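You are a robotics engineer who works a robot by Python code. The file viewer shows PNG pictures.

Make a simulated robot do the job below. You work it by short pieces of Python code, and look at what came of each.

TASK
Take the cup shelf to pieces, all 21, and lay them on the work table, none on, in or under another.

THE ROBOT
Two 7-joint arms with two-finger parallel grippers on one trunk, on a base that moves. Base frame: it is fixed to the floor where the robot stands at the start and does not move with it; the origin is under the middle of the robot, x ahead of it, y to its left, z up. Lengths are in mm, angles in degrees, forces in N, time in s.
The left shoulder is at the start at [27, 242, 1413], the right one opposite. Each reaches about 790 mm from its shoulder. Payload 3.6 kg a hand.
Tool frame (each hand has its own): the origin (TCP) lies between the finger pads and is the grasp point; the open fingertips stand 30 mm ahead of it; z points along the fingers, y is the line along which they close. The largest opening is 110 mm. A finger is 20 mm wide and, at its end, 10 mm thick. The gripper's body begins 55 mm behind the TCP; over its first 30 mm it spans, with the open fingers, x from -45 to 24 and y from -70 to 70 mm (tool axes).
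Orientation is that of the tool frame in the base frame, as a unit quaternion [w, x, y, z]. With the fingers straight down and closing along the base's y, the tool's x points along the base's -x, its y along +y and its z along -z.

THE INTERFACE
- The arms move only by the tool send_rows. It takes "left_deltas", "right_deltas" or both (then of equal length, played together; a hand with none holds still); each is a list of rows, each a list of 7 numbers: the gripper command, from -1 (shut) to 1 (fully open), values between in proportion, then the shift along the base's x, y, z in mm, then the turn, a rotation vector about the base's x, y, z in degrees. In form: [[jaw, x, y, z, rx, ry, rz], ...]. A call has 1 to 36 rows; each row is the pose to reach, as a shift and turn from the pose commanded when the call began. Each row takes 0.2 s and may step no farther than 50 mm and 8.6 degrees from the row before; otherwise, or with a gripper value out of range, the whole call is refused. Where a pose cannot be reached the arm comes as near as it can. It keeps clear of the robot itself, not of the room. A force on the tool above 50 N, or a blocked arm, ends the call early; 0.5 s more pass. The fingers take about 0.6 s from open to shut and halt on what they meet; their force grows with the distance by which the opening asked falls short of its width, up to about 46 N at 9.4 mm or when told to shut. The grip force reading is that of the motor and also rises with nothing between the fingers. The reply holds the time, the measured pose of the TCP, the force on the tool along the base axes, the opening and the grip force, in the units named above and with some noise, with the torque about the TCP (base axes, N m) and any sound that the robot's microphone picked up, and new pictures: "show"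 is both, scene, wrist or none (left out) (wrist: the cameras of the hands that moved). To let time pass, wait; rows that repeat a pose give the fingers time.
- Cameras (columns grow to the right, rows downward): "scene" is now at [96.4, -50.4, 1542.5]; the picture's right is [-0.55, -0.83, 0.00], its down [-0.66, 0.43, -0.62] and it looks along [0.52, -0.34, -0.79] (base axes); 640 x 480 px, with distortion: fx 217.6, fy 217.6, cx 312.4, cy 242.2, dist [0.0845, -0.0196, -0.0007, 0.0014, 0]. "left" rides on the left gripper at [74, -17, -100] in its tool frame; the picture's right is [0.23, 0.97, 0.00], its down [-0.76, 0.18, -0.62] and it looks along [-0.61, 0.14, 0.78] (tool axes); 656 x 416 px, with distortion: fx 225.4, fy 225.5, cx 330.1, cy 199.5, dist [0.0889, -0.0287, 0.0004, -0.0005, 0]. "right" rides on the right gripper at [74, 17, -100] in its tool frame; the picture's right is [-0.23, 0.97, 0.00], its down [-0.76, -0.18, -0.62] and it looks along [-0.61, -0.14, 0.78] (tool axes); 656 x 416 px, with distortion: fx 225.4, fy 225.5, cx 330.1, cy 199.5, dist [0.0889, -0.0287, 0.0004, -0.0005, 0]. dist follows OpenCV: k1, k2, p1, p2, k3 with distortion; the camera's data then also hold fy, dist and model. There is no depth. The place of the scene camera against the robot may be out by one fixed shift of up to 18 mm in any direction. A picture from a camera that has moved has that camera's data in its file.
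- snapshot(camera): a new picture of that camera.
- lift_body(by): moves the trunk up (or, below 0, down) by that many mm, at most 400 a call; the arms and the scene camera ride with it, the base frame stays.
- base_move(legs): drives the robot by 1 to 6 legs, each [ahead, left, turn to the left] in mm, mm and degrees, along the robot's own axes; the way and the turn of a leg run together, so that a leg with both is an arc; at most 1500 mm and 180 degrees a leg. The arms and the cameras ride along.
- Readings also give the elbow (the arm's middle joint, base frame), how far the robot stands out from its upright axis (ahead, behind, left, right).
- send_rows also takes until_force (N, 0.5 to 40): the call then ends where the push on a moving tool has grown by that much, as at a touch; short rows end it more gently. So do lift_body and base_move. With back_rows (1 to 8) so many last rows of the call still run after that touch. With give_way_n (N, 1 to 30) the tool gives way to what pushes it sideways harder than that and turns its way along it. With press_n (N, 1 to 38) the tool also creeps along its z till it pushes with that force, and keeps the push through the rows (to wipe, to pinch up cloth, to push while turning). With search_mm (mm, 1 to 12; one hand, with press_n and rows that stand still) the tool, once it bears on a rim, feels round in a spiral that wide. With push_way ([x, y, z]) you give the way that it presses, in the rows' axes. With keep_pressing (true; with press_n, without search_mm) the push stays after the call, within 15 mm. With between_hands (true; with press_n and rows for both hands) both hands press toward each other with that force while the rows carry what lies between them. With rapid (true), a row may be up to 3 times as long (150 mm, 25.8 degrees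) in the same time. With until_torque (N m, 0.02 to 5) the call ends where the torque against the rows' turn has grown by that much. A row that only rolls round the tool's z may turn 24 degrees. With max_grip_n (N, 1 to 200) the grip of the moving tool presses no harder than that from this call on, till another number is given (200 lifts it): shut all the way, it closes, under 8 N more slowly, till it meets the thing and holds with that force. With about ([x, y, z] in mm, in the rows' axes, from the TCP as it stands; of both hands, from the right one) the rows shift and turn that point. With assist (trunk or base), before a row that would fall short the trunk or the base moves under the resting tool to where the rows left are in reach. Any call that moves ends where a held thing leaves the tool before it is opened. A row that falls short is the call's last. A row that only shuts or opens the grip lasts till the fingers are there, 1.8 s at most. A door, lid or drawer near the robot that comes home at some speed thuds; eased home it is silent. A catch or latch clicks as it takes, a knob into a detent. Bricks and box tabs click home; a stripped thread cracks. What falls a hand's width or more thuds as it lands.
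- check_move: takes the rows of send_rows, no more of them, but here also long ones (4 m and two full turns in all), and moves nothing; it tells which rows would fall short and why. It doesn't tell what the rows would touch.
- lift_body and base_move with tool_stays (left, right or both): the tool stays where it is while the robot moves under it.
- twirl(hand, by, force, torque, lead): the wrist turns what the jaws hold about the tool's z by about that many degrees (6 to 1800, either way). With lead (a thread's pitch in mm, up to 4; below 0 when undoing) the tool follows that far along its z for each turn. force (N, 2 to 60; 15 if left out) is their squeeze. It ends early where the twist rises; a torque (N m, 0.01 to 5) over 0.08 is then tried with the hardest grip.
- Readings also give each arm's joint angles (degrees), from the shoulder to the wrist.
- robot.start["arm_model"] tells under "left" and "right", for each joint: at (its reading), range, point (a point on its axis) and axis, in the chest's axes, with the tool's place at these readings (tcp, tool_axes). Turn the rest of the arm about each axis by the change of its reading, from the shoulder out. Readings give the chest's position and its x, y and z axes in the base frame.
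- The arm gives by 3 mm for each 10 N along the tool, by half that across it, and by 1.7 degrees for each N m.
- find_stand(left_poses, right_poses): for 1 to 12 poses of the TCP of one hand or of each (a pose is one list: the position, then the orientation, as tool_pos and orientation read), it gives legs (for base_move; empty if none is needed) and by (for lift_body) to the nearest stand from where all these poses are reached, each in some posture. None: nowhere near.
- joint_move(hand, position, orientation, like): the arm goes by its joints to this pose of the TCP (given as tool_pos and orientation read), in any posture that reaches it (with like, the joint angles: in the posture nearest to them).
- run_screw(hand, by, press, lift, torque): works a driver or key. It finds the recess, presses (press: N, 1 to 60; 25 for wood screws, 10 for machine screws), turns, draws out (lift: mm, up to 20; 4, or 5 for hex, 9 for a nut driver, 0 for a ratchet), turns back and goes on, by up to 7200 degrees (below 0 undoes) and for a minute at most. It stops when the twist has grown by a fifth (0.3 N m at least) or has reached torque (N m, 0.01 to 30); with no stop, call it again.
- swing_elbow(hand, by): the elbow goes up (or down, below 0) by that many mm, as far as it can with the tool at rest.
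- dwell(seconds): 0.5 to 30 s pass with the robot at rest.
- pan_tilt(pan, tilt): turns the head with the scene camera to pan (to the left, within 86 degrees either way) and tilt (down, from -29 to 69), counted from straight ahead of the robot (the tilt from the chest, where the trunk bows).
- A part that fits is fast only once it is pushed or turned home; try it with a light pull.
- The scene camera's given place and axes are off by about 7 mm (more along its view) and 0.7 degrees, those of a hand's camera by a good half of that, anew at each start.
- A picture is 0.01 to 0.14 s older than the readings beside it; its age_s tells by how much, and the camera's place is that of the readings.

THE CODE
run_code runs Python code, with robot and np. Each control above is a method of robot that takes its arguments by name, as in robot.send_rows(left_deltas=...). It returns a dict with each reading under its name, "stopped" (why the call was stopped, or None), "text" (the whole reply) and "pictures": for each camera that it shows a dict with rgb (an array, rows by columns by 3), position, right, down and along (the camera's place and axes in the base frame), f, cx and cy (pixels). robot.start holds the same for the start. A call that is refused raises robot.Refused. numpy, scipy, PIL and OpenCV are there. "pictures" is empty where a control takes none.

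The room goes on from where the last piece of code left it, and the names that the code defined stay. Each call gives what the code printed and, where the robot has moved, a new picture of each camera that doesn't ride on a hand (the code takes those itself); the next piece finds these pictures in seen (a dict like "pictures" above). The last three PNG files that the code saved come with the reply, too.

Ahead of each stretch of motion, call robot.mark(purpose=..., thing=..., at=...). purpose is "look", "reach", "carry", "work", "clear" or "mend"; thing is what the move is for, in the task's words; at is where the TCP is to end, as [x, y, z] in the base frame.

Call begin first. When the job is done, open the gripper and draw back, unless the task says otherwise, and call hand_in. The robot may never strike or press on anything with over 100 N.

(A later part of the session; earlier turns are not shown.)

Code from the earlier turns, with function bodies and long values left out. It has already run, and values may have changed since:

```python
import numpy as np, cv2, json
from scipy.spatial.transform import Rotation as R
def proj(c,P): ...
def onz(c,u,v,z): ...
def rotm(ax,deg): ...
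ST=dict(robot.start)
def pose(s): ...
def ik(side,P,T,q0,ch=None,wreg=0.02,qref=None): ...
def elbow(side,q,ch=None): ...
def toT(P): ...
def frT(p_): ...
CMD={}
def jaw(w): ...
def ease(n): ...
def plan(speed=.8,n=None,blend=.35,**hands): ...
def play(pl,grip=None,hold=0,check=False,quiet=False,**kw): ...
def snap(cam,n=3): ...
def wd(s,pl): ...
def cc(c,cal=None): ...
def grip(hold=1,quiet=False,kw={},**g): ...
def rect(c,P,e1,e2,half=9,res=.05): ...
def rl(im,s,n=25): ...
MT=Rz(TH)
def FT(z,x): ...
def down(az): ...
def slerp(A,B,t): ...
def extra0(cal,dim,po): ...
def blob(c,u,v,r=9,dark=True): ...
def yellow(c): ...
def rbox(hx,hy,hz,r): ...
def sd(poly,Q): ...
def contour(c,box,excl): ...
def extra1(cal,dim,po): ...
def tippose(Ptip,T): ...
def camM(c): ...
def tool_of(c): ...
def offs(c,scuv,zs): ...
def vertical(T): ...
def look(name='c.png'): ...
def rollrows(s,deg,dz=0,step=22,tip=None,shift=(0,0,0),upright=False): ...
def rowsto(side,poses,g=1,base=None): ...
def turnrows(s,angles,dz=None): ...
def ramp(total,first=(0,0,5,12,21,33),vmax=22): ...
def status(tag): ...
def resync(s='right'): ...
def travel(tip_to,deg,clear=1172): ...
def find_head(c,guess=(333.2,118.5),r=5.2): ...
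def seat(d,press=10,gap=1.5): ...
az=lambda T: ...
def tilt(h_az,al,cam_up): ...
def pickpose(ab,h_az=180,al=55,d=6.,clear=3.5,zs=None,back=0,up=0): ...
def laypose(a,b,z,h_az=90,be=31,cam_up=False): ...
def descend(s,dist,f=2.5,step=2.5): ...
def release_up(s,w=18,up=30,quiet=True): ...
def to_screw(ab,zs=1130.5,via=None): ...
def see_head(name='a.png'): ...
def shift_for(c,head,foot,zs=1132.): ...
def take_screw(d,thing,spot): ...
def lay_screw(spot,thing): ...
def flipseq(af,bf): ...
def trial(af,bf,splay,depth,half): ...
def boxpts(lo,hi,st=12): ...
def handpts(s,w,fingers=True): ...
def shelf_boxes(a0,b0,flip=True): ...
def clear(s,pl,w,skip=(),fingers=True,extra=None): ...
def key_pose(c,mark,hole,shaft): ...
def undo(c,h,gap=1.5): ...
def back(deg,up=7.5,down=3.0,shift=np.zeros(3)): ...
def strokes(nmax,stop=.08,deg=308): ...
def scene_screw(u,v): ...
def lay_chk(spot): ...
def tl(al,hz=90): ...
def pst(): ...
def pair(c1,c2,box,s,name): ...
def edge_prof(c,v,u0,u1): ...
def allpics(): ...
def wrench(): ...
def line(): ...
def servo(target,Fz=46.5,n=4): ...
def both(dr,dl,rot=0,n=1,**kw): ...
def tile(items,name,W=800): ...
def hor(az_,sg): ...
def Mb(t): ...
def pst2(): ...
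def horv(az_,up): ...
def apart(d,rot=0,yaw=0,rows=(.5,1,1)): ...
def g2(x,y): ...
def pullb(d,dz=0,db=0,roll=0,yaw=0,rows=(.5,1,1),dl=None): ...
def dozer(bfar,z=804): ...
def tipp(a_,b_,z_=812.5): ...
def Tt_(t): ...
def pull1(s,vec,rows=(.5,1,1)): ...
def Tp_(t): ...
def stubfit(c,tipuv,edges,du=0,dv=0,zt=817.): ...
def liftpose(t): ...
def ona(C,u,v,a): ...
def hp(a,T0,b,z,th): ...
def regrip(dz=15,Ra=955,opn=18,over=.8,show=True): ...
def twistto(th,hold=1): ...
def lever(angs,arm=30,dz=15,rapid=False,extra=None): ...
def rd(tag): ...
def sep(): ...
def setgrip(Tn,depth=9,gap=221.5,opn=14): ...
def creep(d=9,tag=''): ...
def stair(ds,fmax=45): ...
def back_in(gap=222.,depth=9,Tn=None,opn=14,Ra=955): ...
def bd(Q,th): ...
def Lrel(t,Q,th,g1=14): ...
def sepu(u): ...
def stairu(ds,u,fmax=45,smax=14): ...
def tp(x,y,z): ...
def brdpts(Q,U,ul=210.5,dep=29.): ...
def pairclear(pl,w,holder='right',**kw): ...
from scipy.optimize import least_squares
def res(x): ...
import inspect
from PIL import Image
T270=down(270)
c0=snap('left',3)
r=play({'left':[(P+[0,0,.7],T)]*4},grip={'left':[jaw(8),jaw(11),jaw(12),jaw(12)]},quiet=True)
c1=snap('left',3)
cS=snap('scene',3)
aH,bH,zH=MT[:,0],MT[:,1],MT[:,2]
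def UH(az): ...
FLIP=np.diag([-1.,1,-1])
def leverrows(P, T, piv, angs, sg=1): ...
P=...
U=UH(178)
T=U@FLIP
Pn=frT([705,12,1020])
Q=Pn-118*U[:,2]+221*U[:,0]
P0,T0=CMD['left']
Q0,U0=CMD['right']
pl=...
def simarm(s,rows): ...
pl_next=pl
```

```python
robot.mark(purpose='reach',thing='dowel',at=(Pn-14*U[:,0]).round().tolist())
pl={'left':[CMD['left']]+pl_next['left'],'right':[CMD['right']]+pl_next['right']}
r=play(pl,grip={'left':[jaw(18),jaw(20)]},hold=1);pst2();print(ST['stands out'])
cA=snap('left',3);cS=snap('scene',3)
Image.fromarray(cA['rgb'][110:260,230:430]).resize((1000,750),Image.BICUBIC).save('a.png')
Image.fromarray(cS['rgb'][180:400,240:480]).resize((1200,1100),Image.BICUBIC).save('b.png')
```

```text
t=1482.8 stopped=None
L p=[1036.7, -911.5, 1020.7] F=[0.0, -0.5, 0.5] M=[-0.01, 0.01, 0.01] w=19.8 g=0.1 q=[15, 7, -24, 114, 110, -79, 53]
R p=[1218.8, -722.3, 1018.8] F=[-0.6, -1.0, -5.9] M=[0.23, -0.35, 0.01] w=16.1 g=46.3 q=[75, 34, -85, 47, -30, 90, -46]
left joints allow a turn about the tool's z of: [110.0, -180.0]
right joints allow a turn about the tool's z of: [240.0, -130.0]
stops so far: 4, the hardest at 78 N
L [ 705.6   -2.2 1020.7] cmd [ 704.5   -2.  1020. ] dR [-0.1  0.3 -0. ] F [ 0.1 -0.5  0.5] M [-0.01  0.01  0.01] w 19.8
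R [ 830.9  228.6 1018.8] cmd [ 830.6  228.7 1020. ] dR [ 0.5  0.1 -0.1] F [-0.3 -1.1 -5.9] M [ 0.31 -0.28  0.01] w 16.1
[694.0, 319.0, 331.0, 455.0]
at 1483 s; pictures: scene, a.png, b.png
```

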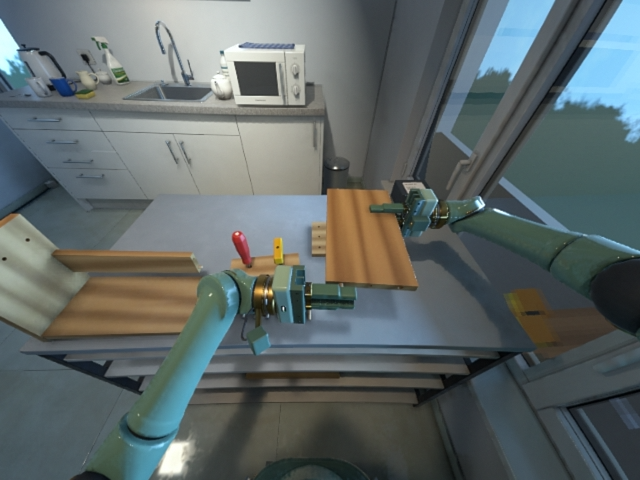

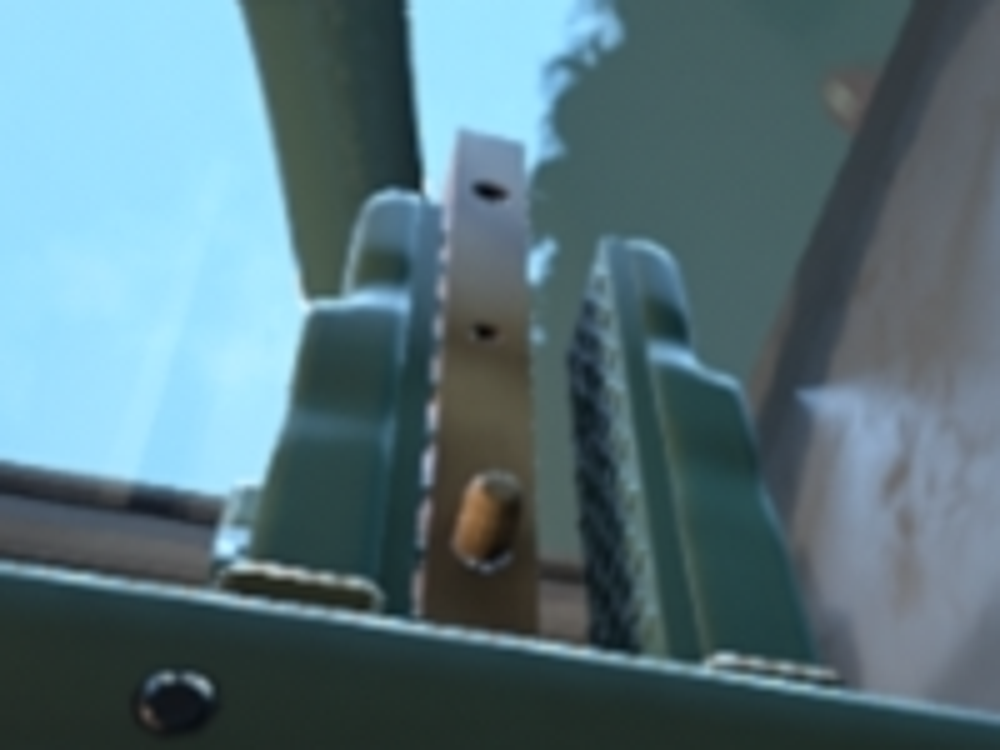

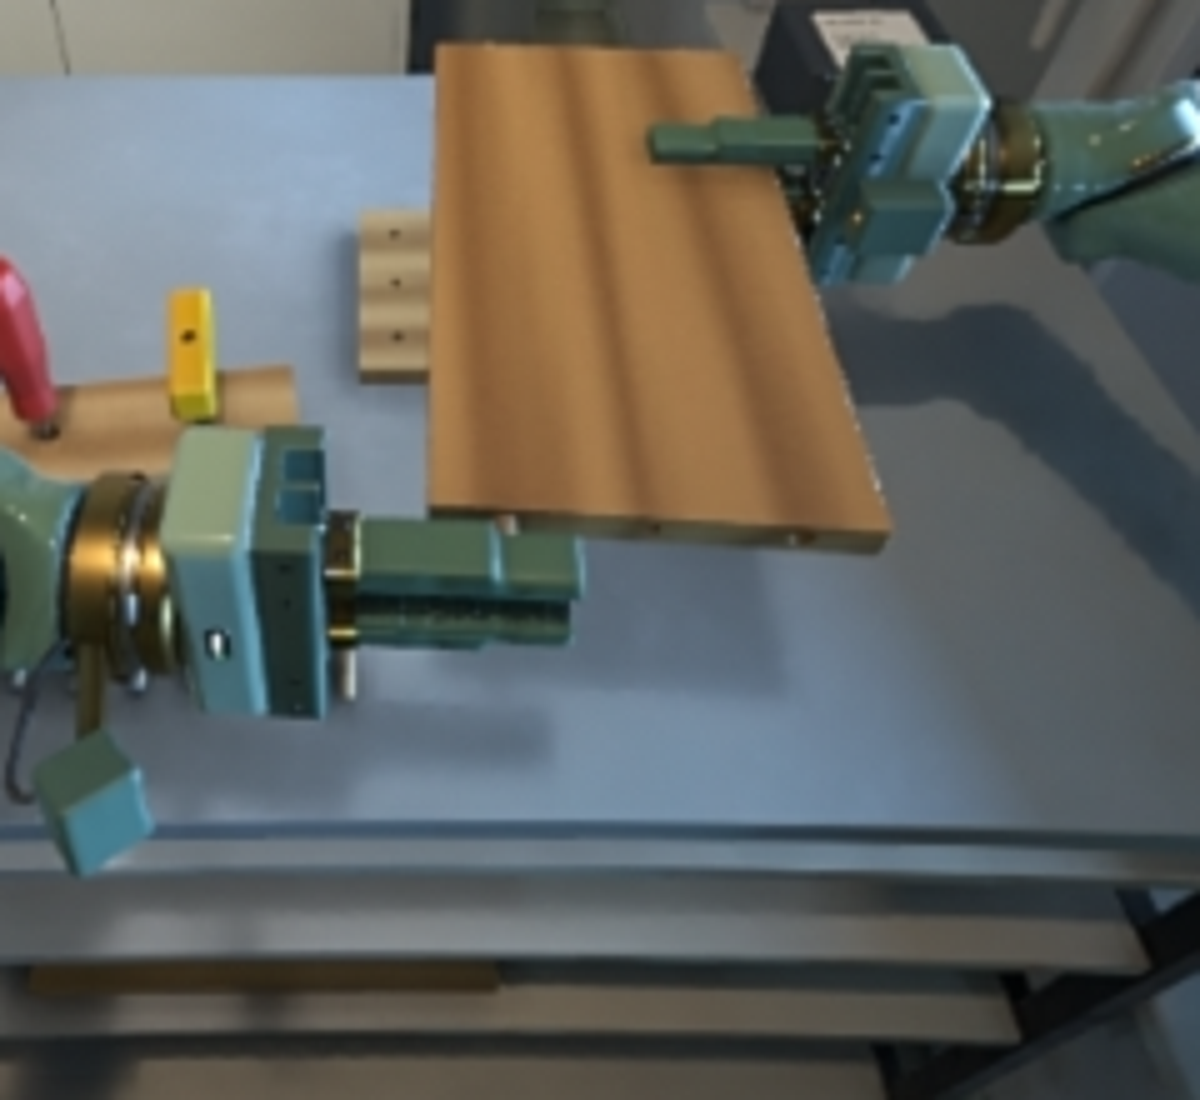

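```python
def toolcam(c):
    """camera in the tool frame, corrected"""
    C=cc(c);P_,T_=c['tool'];d=dict(C)
    d['position']=T_.T@(np.array(C['position'])-P_)
    for k in('right','down','along'): d[k]=T_.T@np.array(C[k])
    return d
def tproj(c,X):
    off=np.array([0,-1.1]) if c['cam']=='left' else np.array([-2.9,-2.4])
    return proj(toolcam(c),X)+off
def fitend(c,obs,x0,free=(0,1,2,3,4)):
    """obs: list of (point in stub frame [out, y, along], pixel); stub frame = tool axes at the stub's base"""
    x0=np.array(x0,float)
    def f(x):
        p=x0.copy();p[list(free)]=x
        Rm=rotm([0,1,0],p[3])@rotm([1,0,0],p[4]);X=np.array([Rm@np.array(o[0],float) for o in obs])+p[:3]
        return np.r_[(tproj(c,X)-np.array([o[1] for o in obs])).ravel(),(p[3:]-x0[3:])*.25]
    s=least_squares(f,x0[list(free)]);p=x0.copy();p[list(free)]=s.x
    return p.round(1),s.fun.round(1)
Z=lambda u,v:(230+(u+.5)/5-.5,110+(v+.5)/5-.5)
obs=[([0,0,0],Z(482,540)),([9.7,0,0],Z(500,492)),([0,0,51],Z(484,330)),([0,0,102],Z(490,190)),([0,-8,132],Z(524,146)),([0,8,132],Z(461,128))]
print(fitend(cA,obs,[-24,0,15,0,0]))
print(tproj(cA,[[0,10,30],[0,-10,30],[10,10,30],[10,-10,30],[-24,0,15],[-14.3,0,15]]).round(1))
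c=cA; print(toolcam(c)['position'])
```

```text
(array([-71.5,  14. ,  63.2,  10.9,   2.4]), array([  0.6,  -3.4,  -0.9,   0.5,   0.8,   2.6,   0.1,   2.4, -12.3,  -3.8,  11.7,   2. ,   2.7,   0.6]))
[[341.9 172.2]
 [313.5 166.7]
 [345.7 159.7]
 [316.1 153.7]
 [320.3 209.5]
 [323.1 199. ]]
[  80.46  -16.23 -102.98]
at 1483 s; pictures: none, as the robot has not moved
```

```python
obs=[([0,0,0],Z(482,540)),([9.7,0,0],Z(500,492)),([0,0,51],Z(484,330)),([0,0,102],Z(490,190)),([0,8,132],Z(524,146)),([0,-8,132],Z(461,128))]
print(fitend(cA,obs,[-24,0,15,0,0]))
print(fitend(cA,obs,[-24,0,15,0,0],free=(0,1,2)))
print(fitend(cA,obs[:4],[-24,0,15,0,0],free=(0,1,2)))
Pm,Tm=pose('left');Qm,Um=pose('right');print(Tm.T@(Qm+Um@np.array([-210.5,0,103])-Pm))
CS=cc(cS)
ZS=lambda u,v:(240+(u+.5)/5-.5,180+(v+.5)/5-.5)
for n,(u,v) in dict(FLc=(431,506),NLc=(889,533),FRc=(437,44),NRc=(738,54)).items():
    X=onz(CS,*ZS(u,v),1027.);print(n,toT(X).round(1),(Um.T@(X-Qm)).round(1))
for n,(u,v,z) in dict(Ltip=(584,567,1040),Rtip=(650,140,1037)).items():
    X=onz(CS,*ZS(u,v),z);print(n,toT(X).round(1),(Um.T@(X-Qm)).round(1),(Tm.T@(X-Pm)).round(1))
```

```text
(array([-23.8,   4.2,   7.4,  -0.1,  -0. ]), array([ 0.1,  0.2, -0.4, -0.7,  0.7,  0.6,  0.1,  1.1,  0.5, -0.9, -0.8, -0.3, -0. , -0. ]))
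(array([-24. ,   4.3,   7.7,   0. ,   0. ]), array([ 0.1,  0.2, -0.4, -0.7,  0.6,  0.6,  0. ,  1.1,  0.4, -0.9, -0.9, -0.3,  0. ,  0. ]))
(array([-21.5,   3.7,   4.6,   0. ,   0. ]), array([-0. ,  0.6, -0.4, -0.6,  0.6,  0. , -0. ,  0.1,  0. ,  0. ]))
[-24.77   3.39  13.68]
FLc [ 680.4   22.2 1027. ] [-211.7   -9.7  142.7]
NLc [ 837.9   13.5 1027. ] [-214.6  -10.1  -15. ]
FRc [ 695.7  325.5 1027. ] [ 91.8  -7.1 138.7]
NRc [ 857.   314.8 1027. ] [ 87.2  -7.5 -22.8]
Ltip [ 728.4   -9.7 1040. ] [-241.8  -23.1   93.6] [  6.7 -19.4  23. ]
Rtip [ 792.7  225.4 1037. ] [ -4.5 -18.1  38.2] [-230.5  -17.1   78.9]
at 1483 s; pictures: none, as the robot has not moved
```

```python
P,T=CMD['left']
rel=lambda v,base=None:((base or CMD['left'])[0]+(base or CMD['left'])[1]@np.array(v,float),(base or CMD['left'])[1])
robot.mark(purpose='reach',thing='dowel',at=rel([-16,4.2,-7])[0].round().tolist())
r=play({'left':[rel(v) for v in([-2,3,-5],[-6,4.2,-7],[-10,4.2,-7],[-11,4.2,-7])]},grip={'left':[jaw(18),jaw(16),jaw(13),jaw(11)]},quiet=True);pst2()
cA=snap('left',3)
r=play({'left':[rel([-d,0,0]) for d in(2.5,5,7.5,10)]},until_force=4,quiet=True);print(r['stopped']);pst2()
cB=snap('left',3)
Image.fromarray(np.concatenate([cA['rgb'][110:260,260:400],cB['rgb'][110:260,260:400]],1)).resize((1400,750),Image.BICUBIC).save('a.png')
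print(T.T@(CMD['left'][0]-P))
```

```text
L [ 698.3    9.4 1014.7] cmd [ 697.9    9.2 1015.8] dR [-0.3  0.1 -0.1] F [-0.3  0.4  0.7] M [-0.01 -0.    0.03] w 10.8
R [ 831.3  228.4 1018.4] cmd [ 830.6  228.7 1020. ] dR [ 0.6  0.  -0.1] F [-0.5  0.3 -7.1] M [ 0.39 -0.34  0.03] w 16.1
stopped in row 4 (left hand): the force on the tool changed by as much as was asked; the commanded pose now lies on the row's line, as far along as the tool got
L [ 697.6   16.7 1015.6] cmd [ 697.6   16.7 1015.6] dR [0. 0. 0.] F [0.5 0.4 0.1] M [ 0.   -0.04 -0.02] w 10.8
R [ 832.1  229.5 1018.2] cmd [ 830.6  228.7 1020. ] dR [ 0.5  0.3 -0.7] F [-0.  -0.2 -5.4] M [ 0.34 -0.32  0.  ] w 16.1
[-18.4    4.4   -7.53]
at 1486 s; pictures: scene, a.png
```

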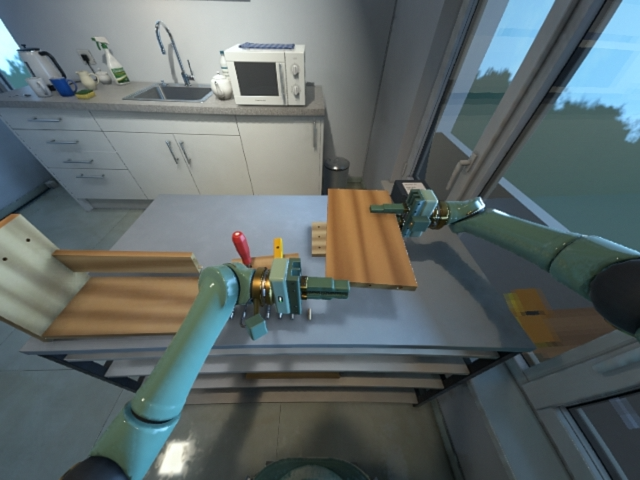

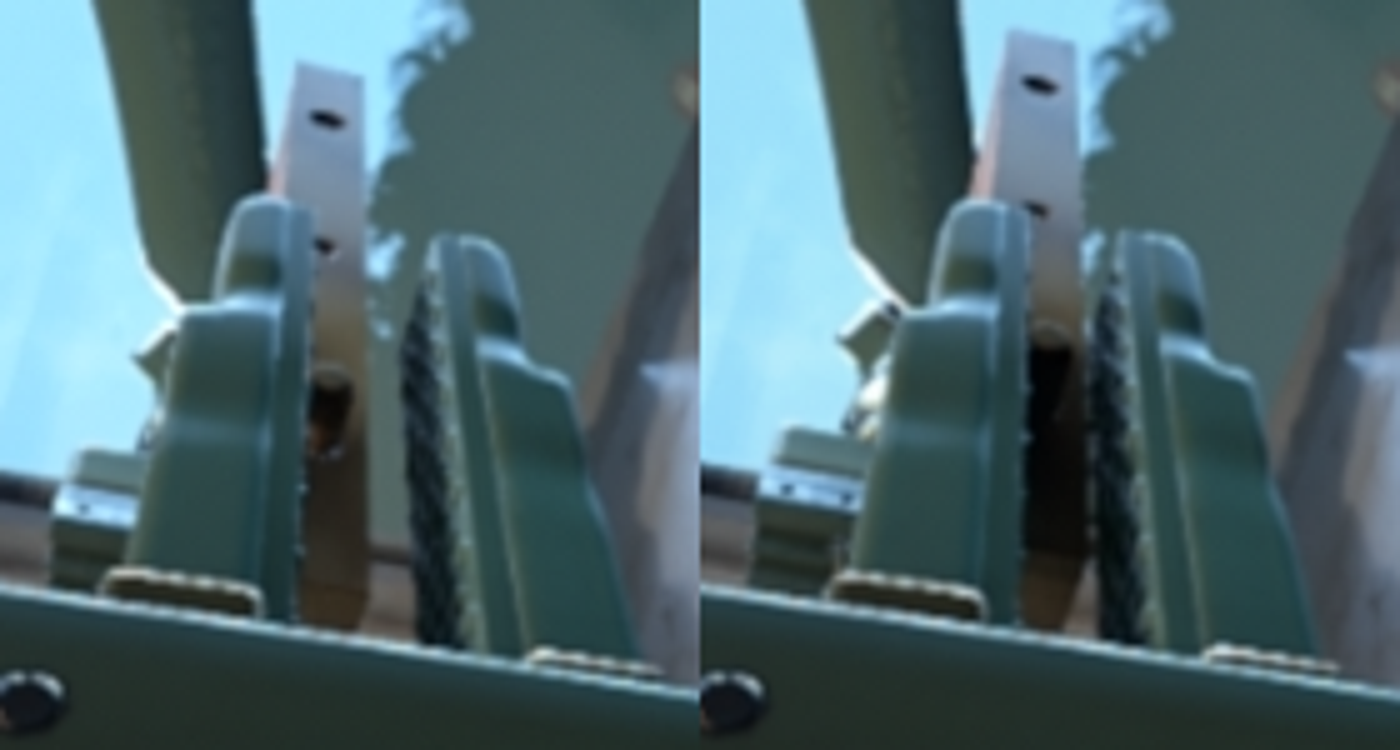

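```python
robot.mark(purpose='work',thing='dowel',at=CMD['left'][0].round().tolist())
r=play({'left':[rel([-3,0,0])]*2},grip={'left':[jaw(9.5),-1]},quiet=True)
r=grip(left=-1,quiet=True);pst2()
base0=CMD['left'];P,T=base0;piv=P+T@np.array([-10,0,-8.5])
lr=leverrows(P,T,piv,[22,22]);lr=[(p-T[:,0]*1.5,t) for p,t in lr]
print(play({'left':lr},check=True))
r=play({'left':lr},rapid=True);pst2()
cB=snap('left',3);cS=snap('scene',4)
Image.fromarray(cB['rgb'][80:260,230:430]).resize((1000,900),Image.BICUBIC).save('a.png')
Image.fromarray(cS['rgb'][250:330,290:390]).resize((1000,800),Image.BICUBIC).save('b.png')
```

```text
L [ 698.4   19.1 1015. ] cmd [ 697.7   19.7 1015.6] dR [ 0.1 -0.1 -0.2] F [-1.8 -4.7  1.9] M [ 0.13 -0.03 -0.04] w 6.0
R [ 832.5  230.8 1018.3] cmd [ 830.6  228.7 1020. ] dR [ 0.9  0.  -0.7] F [ 2.7  5.1 -6.4] M [ 0.46 -0.46 -0.11] w 16.1
every row is in reach
t=1488.0 stopped=None
L p=[1031.6, -889.7, 1015.2] F=[-6.0, -6.5, 1.5] M=[-0.03, -0.06, -0.16] w=0.0 g=35.1 q=[32, 10, -30, 92, 139, -99, 50]
R p=[1221.8, -720.8, 1019.9] F=[7.5, 8.0, -5.5] M=[0.32, -0.5, -0.14] w=16.1 g=46.2 q=[74, 34, -85, 46, -30, 90, -46]
left joints allow a turn about the tool's z of: [120.0, -150.0]
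stops so far: 4, the hardest at 78 N
L [ 694.9   17.5 1015.2] cmd [ 693.3   18.9 1015.6] dR [ 0.3 -0.   0.2] F [-4.1 -7.9  1.5] M [-0.01 -0.07 -0.16] w 0.0
R [ 833.4  230.8 1019.9] cmd [ 830.6  228.7 1020. ] dR [ 0.9  0.  -1. ] F [ 5.1  9.7 -5.5] M [ 0.44 -0.4  -0.14] w 16.1
at 1488 s; pictures: scene, a.png, b.png
```

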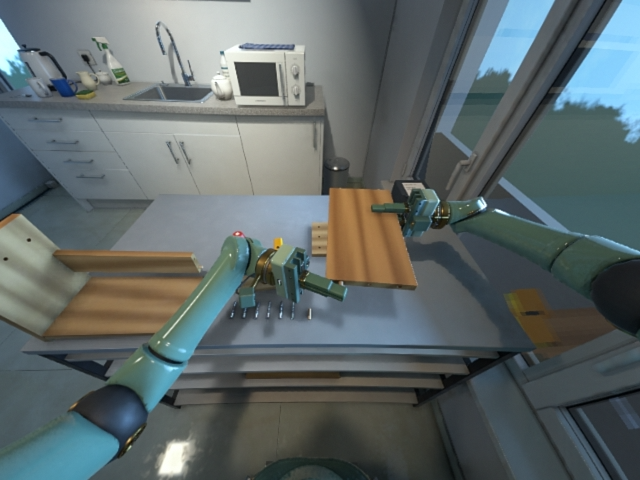

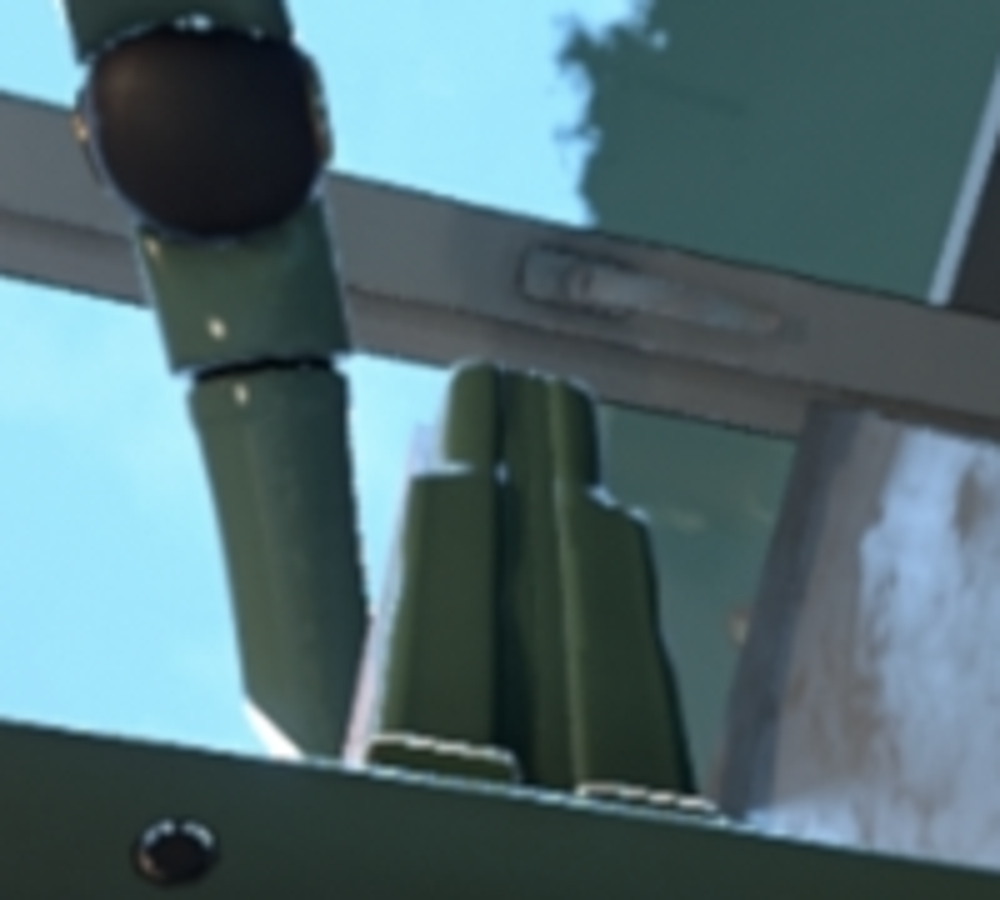

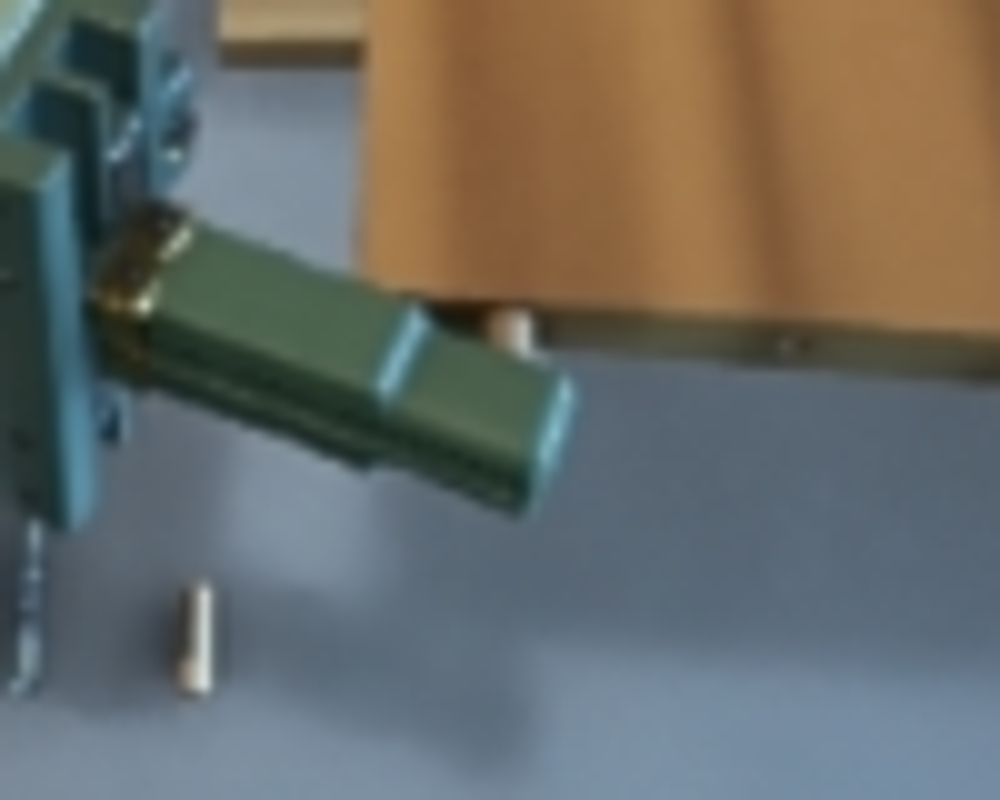

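```python
robot.mark(purpose='reach',thing='dowel',at=base0[0].round().tolist())
P,T=base0
lr=leverrows(P,T,piv,[22,20,13,6,1,0]);lr=[(p+T[:,0]*d,t) for (p,t),d in zip(lr,[3,7,8,8,8,8])]
r=play({'left':lr},grip={'left':[jaw(8),jaw(16),jaw(18)]},quiet=True,hold=1);pst2()
cC=snap('left',4)
Image.fromarray(np.concatenate([cA['rgb'][110:260,260:400],cC['rgb'][110:260,260:400]],1)).resize((1400,750),Image.BICUBIC).save('a.png')
def crop(c,box,s,g=1.):
    im=(255*(c['rgb'][box[1]:box[3],box[0]:box[2]]/255.)**g).astype(np.uint8);return np.array(Image.fromarray(im).resize((im.shape[1]*s,im.shape[0]*s),Image.BICUBIC))
Image.fromarray(np.concatenate([crop(cA,(305,160,345,220),14,.6),crop(cC,(305,160,345,220),14,.6)],1)).save('b.png')
```

```text
L [ 699.6   11.4 1016.4] cmd [ 697.4   11.7 1015.6] dR [-0.1 -0.3 -0.3] F [-0.8  0.1  0.1] M [0.04 0.01 0.  ] w 17.9
R [ 832.3  230.  1019.4] cmd [ 830.6  228.7 1020. ] dR [ 0.5  0.3 -0.4] F [ 0.2 -0.1 -5.9] M [ 0.32 -0.33  0.04] w 16.1
at 1490 s; pictures: scene, a.png, b.png
```

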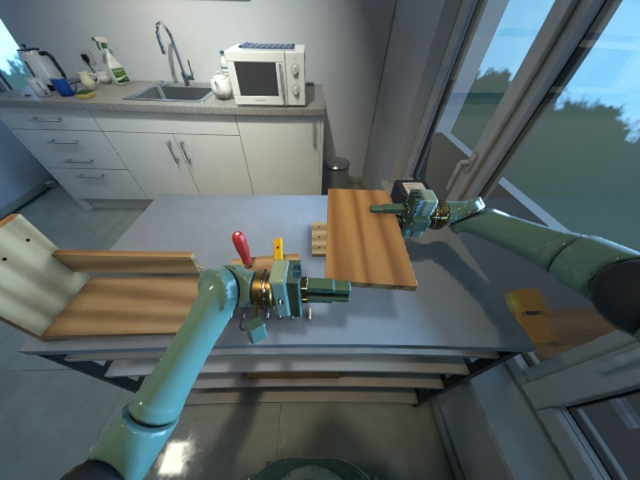

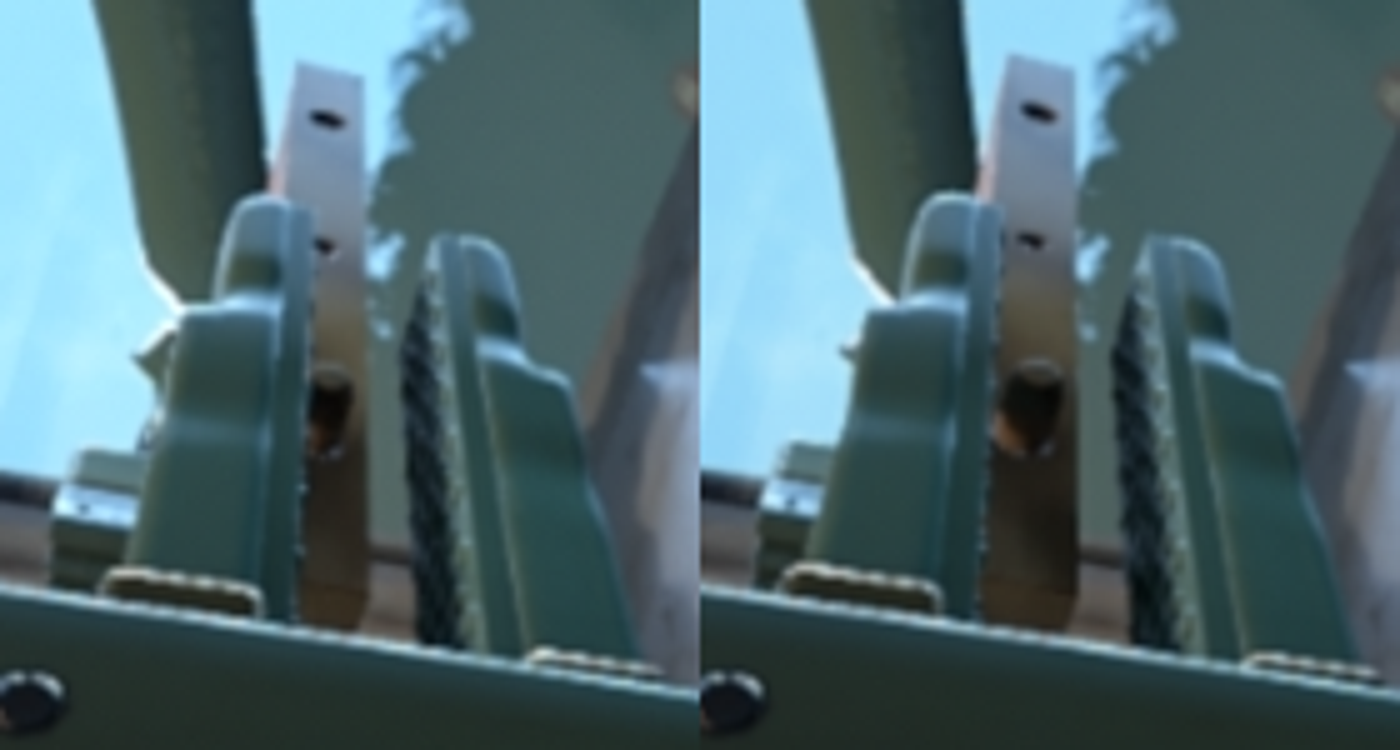

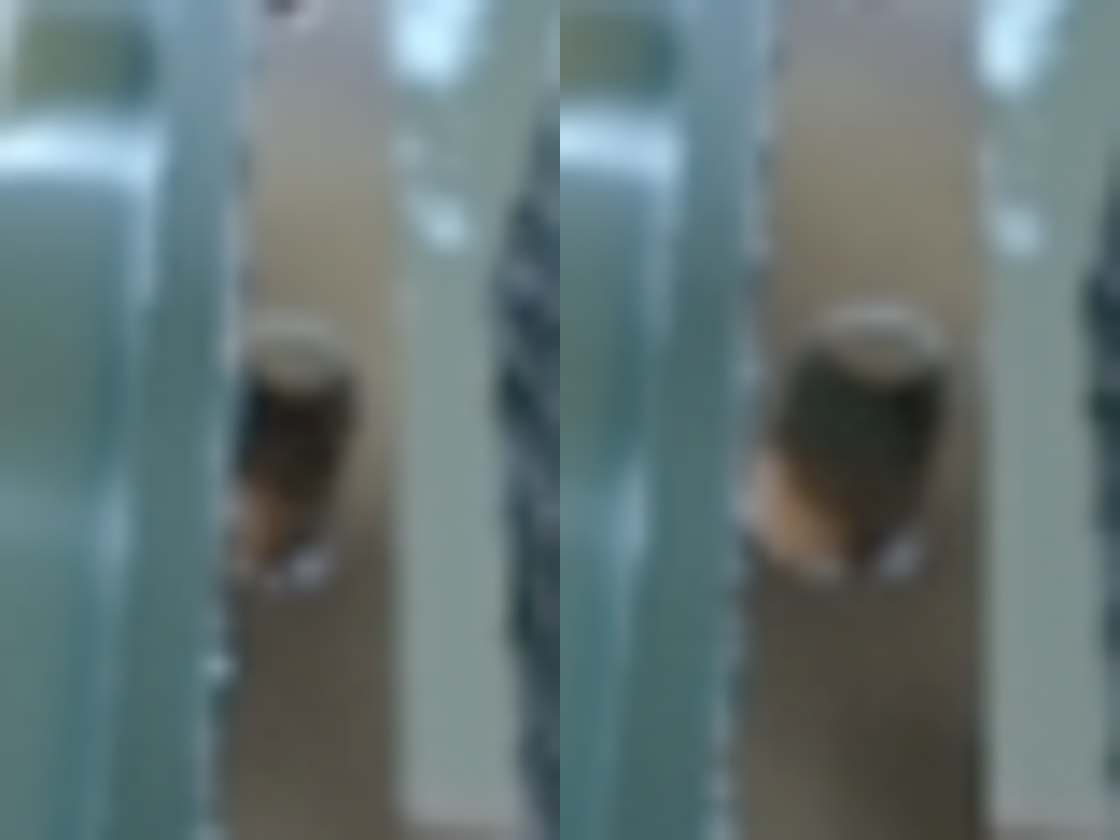

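```python
import linecache
ks=[k for k in linecache.cache if not k.startswith('/')]
print(len(ks),ks[-40:])
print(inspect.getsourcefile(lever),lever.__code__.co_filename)
```

```text
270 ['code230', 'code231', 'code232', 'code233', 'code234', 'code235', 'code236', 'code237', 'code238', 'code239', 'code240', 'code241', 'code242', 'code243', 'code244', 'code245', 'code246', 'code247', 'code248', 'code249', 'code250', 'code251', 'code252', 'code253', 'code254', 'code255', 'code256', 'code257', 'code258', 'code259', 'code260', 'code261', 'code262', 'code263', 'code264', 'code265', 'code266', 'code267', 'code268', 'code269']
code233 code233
at 1490 s; pictures: none, as the robot has not moved
```

```python
Pb,Tb=base0
n_=Tb[:,0].copy()
D0=Pb+Tb@np.array([-10+3.,-.9,18.5])    # dowel's foot on the end face, in command coordinates
def lp(D0,Tb,psi,th,pre=0.,dz=18.,r=27.,side=1,sg=1):
    """hand twisted psi about the dowel, levered th about the corner, pressed pre mm into the end face.
    side=+1: wrist goes to tool -y; sg=+1: board on tool -x side"""
    n=Tb[:,0]*sg
    Tp=rotm(Tb[:,0],-side*psi)@Tb
    P=D0+n*10-dz*Tp[:,2];piv=D0-r*Tp[:,2];Rm=rotm(Tp[:,1],sg*th)
    return piv+Rm@(P-piv)-n*pre,Rm@Tp
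print([( (lp(D0,Tb,ps,th)[1][:,2]@MT).round(2).tolist()) for ps,th in[(38,0),(24,18)]])
rows=[lp(D0,Tb,38*t,0,pre=-5+8*t**3) for t in ease(7)[0]]
test=rows+[lp(D0,Tb,ps,th,3) for ps,th in[(32,6),(28,12),(24,18)]]
print(play({'left':test},check=True),clear('left',test,14,skip=('B1',)),wd('left',test))
if (rows[-1][1][:,2]@MT)[2]<0:
    robot.mark(purpose='reach',thing='dowel',at=rows[-1][0].round().tolist())
    r=play({'left':rows},grip={'left':[jaw(18)]*3+[jaw(16)]},quiet=True);print(r['stopped']);pst2()
    cA=snap('left',4)
    r=grip(left=-1,quiet=True);pst2()
    Image.fromarray(crop(cA,(270,120,400,240),8,.6)).save('a.png')
```

```text
[[0.79, -0.03, -0.62], [0.86, -0.34, -0.39]]
every row is in reach {} [385. 376. 366. 360. 359. 361. 362. 380. 399. 419.]
None
L [ 703.2   19.2 1027.8] cmd [ 702.1   19.6 1027.6] dR [ 0.1  0.1 -0.4] F [-2.2 -4.   0. ] M [-0.02 -0.01 -0.03] w 15.9
R [ 832.2  230.4 1017.4] cmd [ 830.6  228.7 1020. ] dR [ 0.7  0.3 -0.8] F [ 1.7  3.6 -6.8] M [ 0.37 -0.33 -0.13] w 16.1
L [ 702.8   18.9 1028. ] cmd [ 702.1   19.6 1027.6] dR [-0.2  0.2 -0.1] F [-2.4 -6.   0.3] M [-0.01  0.02 -0.14] w 6.3
R [ 832.7  230.4 1017.9] cmd [ 830.6  228.7 1020. ] dR [ 0.4  0.4 -0.8] F [ 3.4  5.4 -5. ] M [ 0.26 -0.27 -0.02] w 16.1
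at 1492 s; pictures: scene, a.png
```

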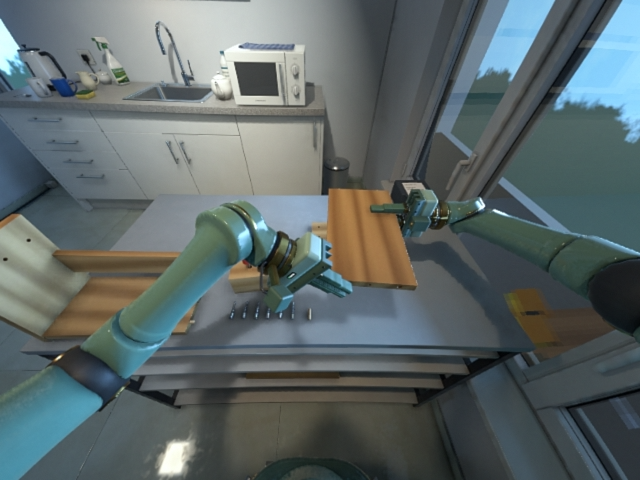

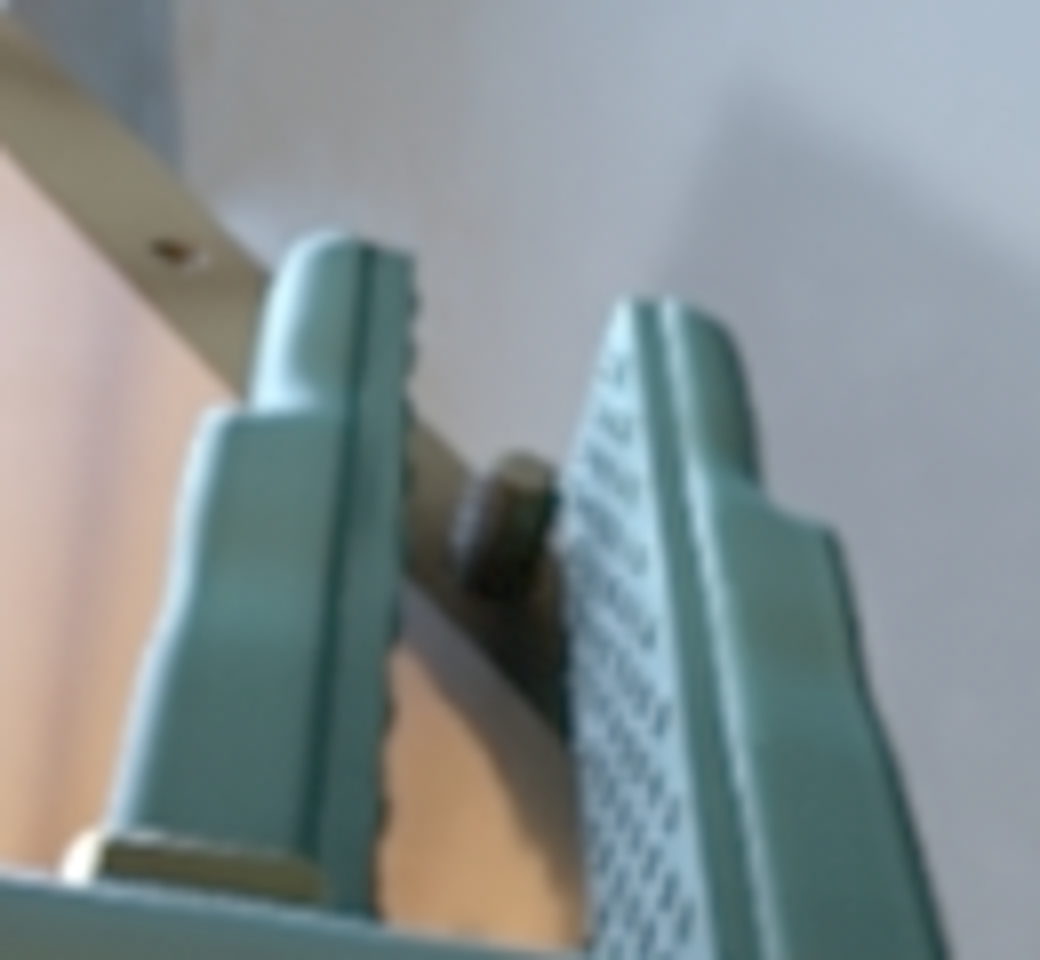

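```python
def rdl(tag,s='left',dz=18.,r=27.,sg=1,D=None):
    o='right' if s=='left' else 'left'
    P,T=pose(s);Q,U=pose(o);F=T.T@np.array(ST[s+'_force']);M=T.T@np.array(ST[s+'_torque'])*1000
    Md=M-np.cross([-5*sg,0,dz],F)
    rel_=np.degrees(R.from_matrix((U@FLIP).T@T).as_rotvec())
    dp=U.T@(P+T@np.array([-10*sg,0,dz])-Q)
    print(tag,'t',ST['clock'],'F',F.round(1),'Md',Md.round(0),'Fc %.1f side %.1f'%(-Md[1]/r*sg,Md[0]/r),'w',ST[s+'_gripper_width'],'rot',rel_.round(1),'pinch',dp.round(1),'FR',(U.T@np.array(ST[o+'_force'])).round(1),'MR',(U.T@np.array(ST[o+'_torque'])).round(2))
    return Md
robot.mark(purpose='work',thing='dowel',at=lp(D0,Tb,26,15,5)[0].round().tolist())
rdl('0')
for ps,th,pre in[(35.5,2.5,4),(33,5,5),(30.5,7.5,5),(28,10,5),(26,12.5,5)]:
    r=play({'left':[lp(D0,Tb,ps,th,pre)]},quiet=True);rdl((ps,th))
    if r['stopped'] or ST['left_gripper_width']<5: print(r['stopped']);break
cB=snap('left',4);cS=snap('scene',4)
Image.fromarray(crop(cB,(270,120,400,240),8,.6)).save('a.png');Image.fromarray(crop(cS,(290,250,390,330),10,.8)).save('b.png')
```

```text
0 t 1492.0 F [ 6.1  1.1 -1.8] Md [ 3. 18. 80.] Fc -0.7 side 0.1 w 6.3 rot [-37.9  -0.3  -1.1] pinch [-207.5    0.5  105.4] FR [ 5.5  5.  -3.2] MR [-0.26  0.02 -0.27]
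(35.5, 2.5) t 1492.7 F [ 4.6  1.6 -0.8] Md [-108. -212.   -5.] Fc 7.8 side -4.0 w 6.3 rot [-36.2   1.3  -1.4] pinch [-206.3    2.3  105.9] FR [ 4.   4.7 -1.8] MR [-0.41  0.12 -0.12]
(33, 5) t 1493.4 F [ 3.6  2.5 -4.2] Md [-114. -258.  -40.] Fc 9.5 side -4.2 w 6.1 rot [-33.9   2.7  -2. ] pinch [-206.4    1.5  104.3] FR [ 5.7  5.5 -4.4] MR [-0.43 -0.35 -0.22]
(30.5, 7.5) t 1493.8 F [ 3.1  1.1 -1.4] Md [-362. -609. -125.] Fc 22.6 side -13.4 w 6.1 rot [-31.8   5.1  -2.2] pinch [-207.2    4.   105.1] FR [ 3.7  4.7 -2. ] MR [-0.62  0.4   0.01]
(28, 10) t 1494.4 F [-0.1  1.2 -3.7] Md [-485. -857. -149.] Fc 31.7 side -18.0 w 6.0 rot [-29.6   6.6  -2.5] pinch [-210.7    4.4  105.8] FR [-1.2  5.1 -4.3] MR [-0.77  0.11  0.16]
(26, 12.5) t 1495.1 F [ 1.1  0.1 -1.9] Md [ -541. -1001.  -150.] Fc 37.1 side -20.0 w 6.0 rot [-27.6   8.8  -2.9] pinch [-211.2    2.6  105.8] FR [-0.   4.5 -2.2] MR [-0.78  0.57  0.18]
at 1495 s; pictures: scene, a.png, b.png
```

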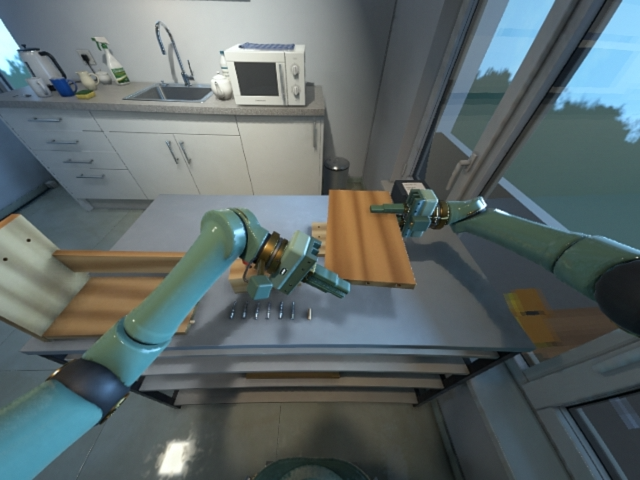

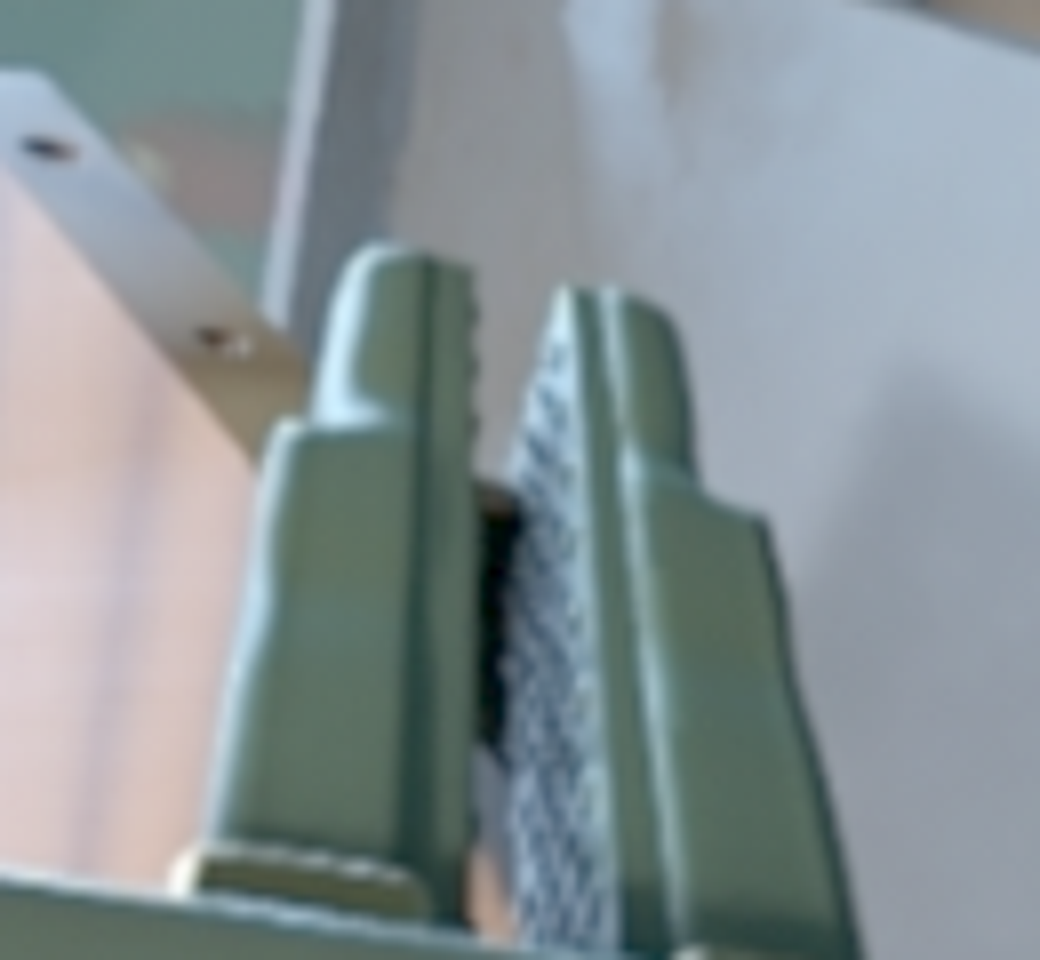

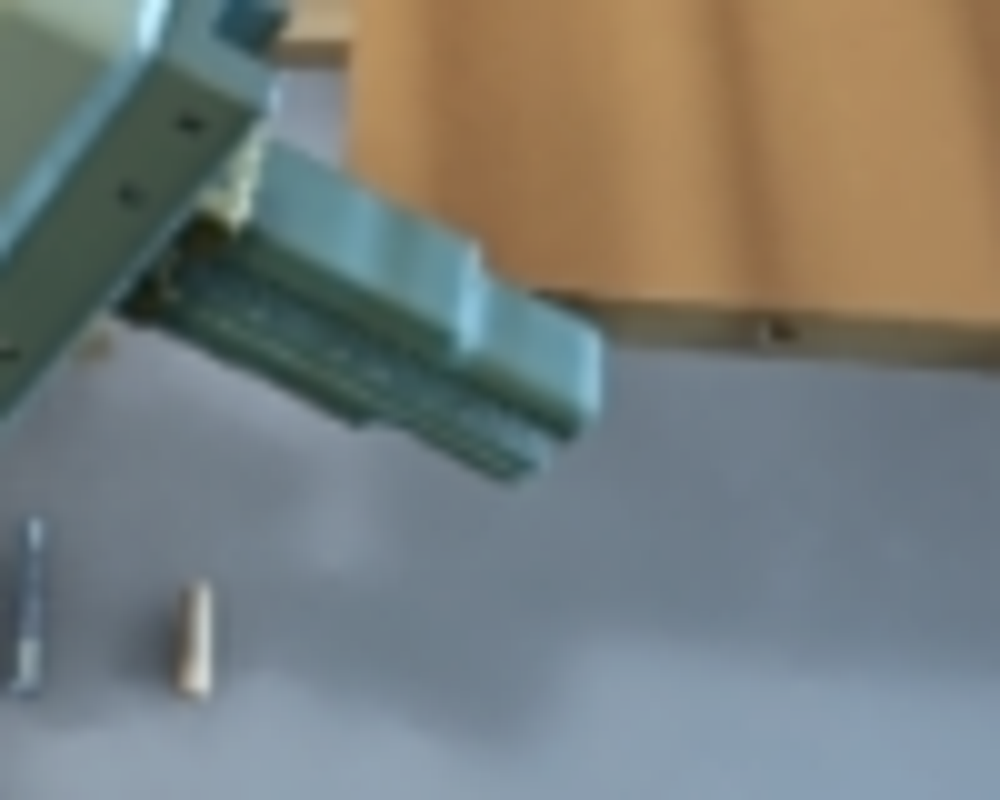

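```python
for ps,th,pre in[(24.5,12.5,11),(23,12.5,16),(21.5,14.5,17)]:
    r=play({'left':[lp(D0,Tb,ps,th,pre)]},quiet=True);rdl((ps,th,pre))
    if r['stopped'] or ST['left_gripper_width']<5: print(r['stopped']);break
cC=snap('left',4);cS=snap('scene',4)
Image.fromarray(crop(cC,(270,120,400,240),8,.6)).save('a.png');Image.fromarray(crop(cS,(290,250,390,330),10,.8)).save('b.png')
```

```text
(24.5, 12.5, 11) t 1495.8 F [13.5  2.  -1.4] Md [ -89. -255.    0.] Fc 9.4 side -3.3 w 6.1 rot [-24.7  10.9  -3.8] pinch [-211.1    1.2  104.5] FR [12.4  5.5 -5.3] MR [-0.37  0.53 -0.23]
(23, 12.5, 16) t 1496.5 F [18.3  2.5 -2.5] Md [-130. -325.  -88.] Fc 12.0 side -4.8 w 6.1 rot [-22.6  11.1  -3.8] pinch [-211.3    0.8  105.6] FR [17.2  4.5 -6.4] MR [-0.39  0.75 -0.18]
(21.5, 14.5, 17) t 1496.9 F [19.9  4.7 -5.8] Md [ -228. -1626.  -193.] Fc 60.2 side -8.5 w 6.1 rot [-22.4  11.5  -3.6] pinch [-209.8    1.3  105.8] FR [ 16.4   5.5 -10.6] MR [-0.66  0.88  0.01]
at 1497 s; pictures: scene, a.png, b.png
```

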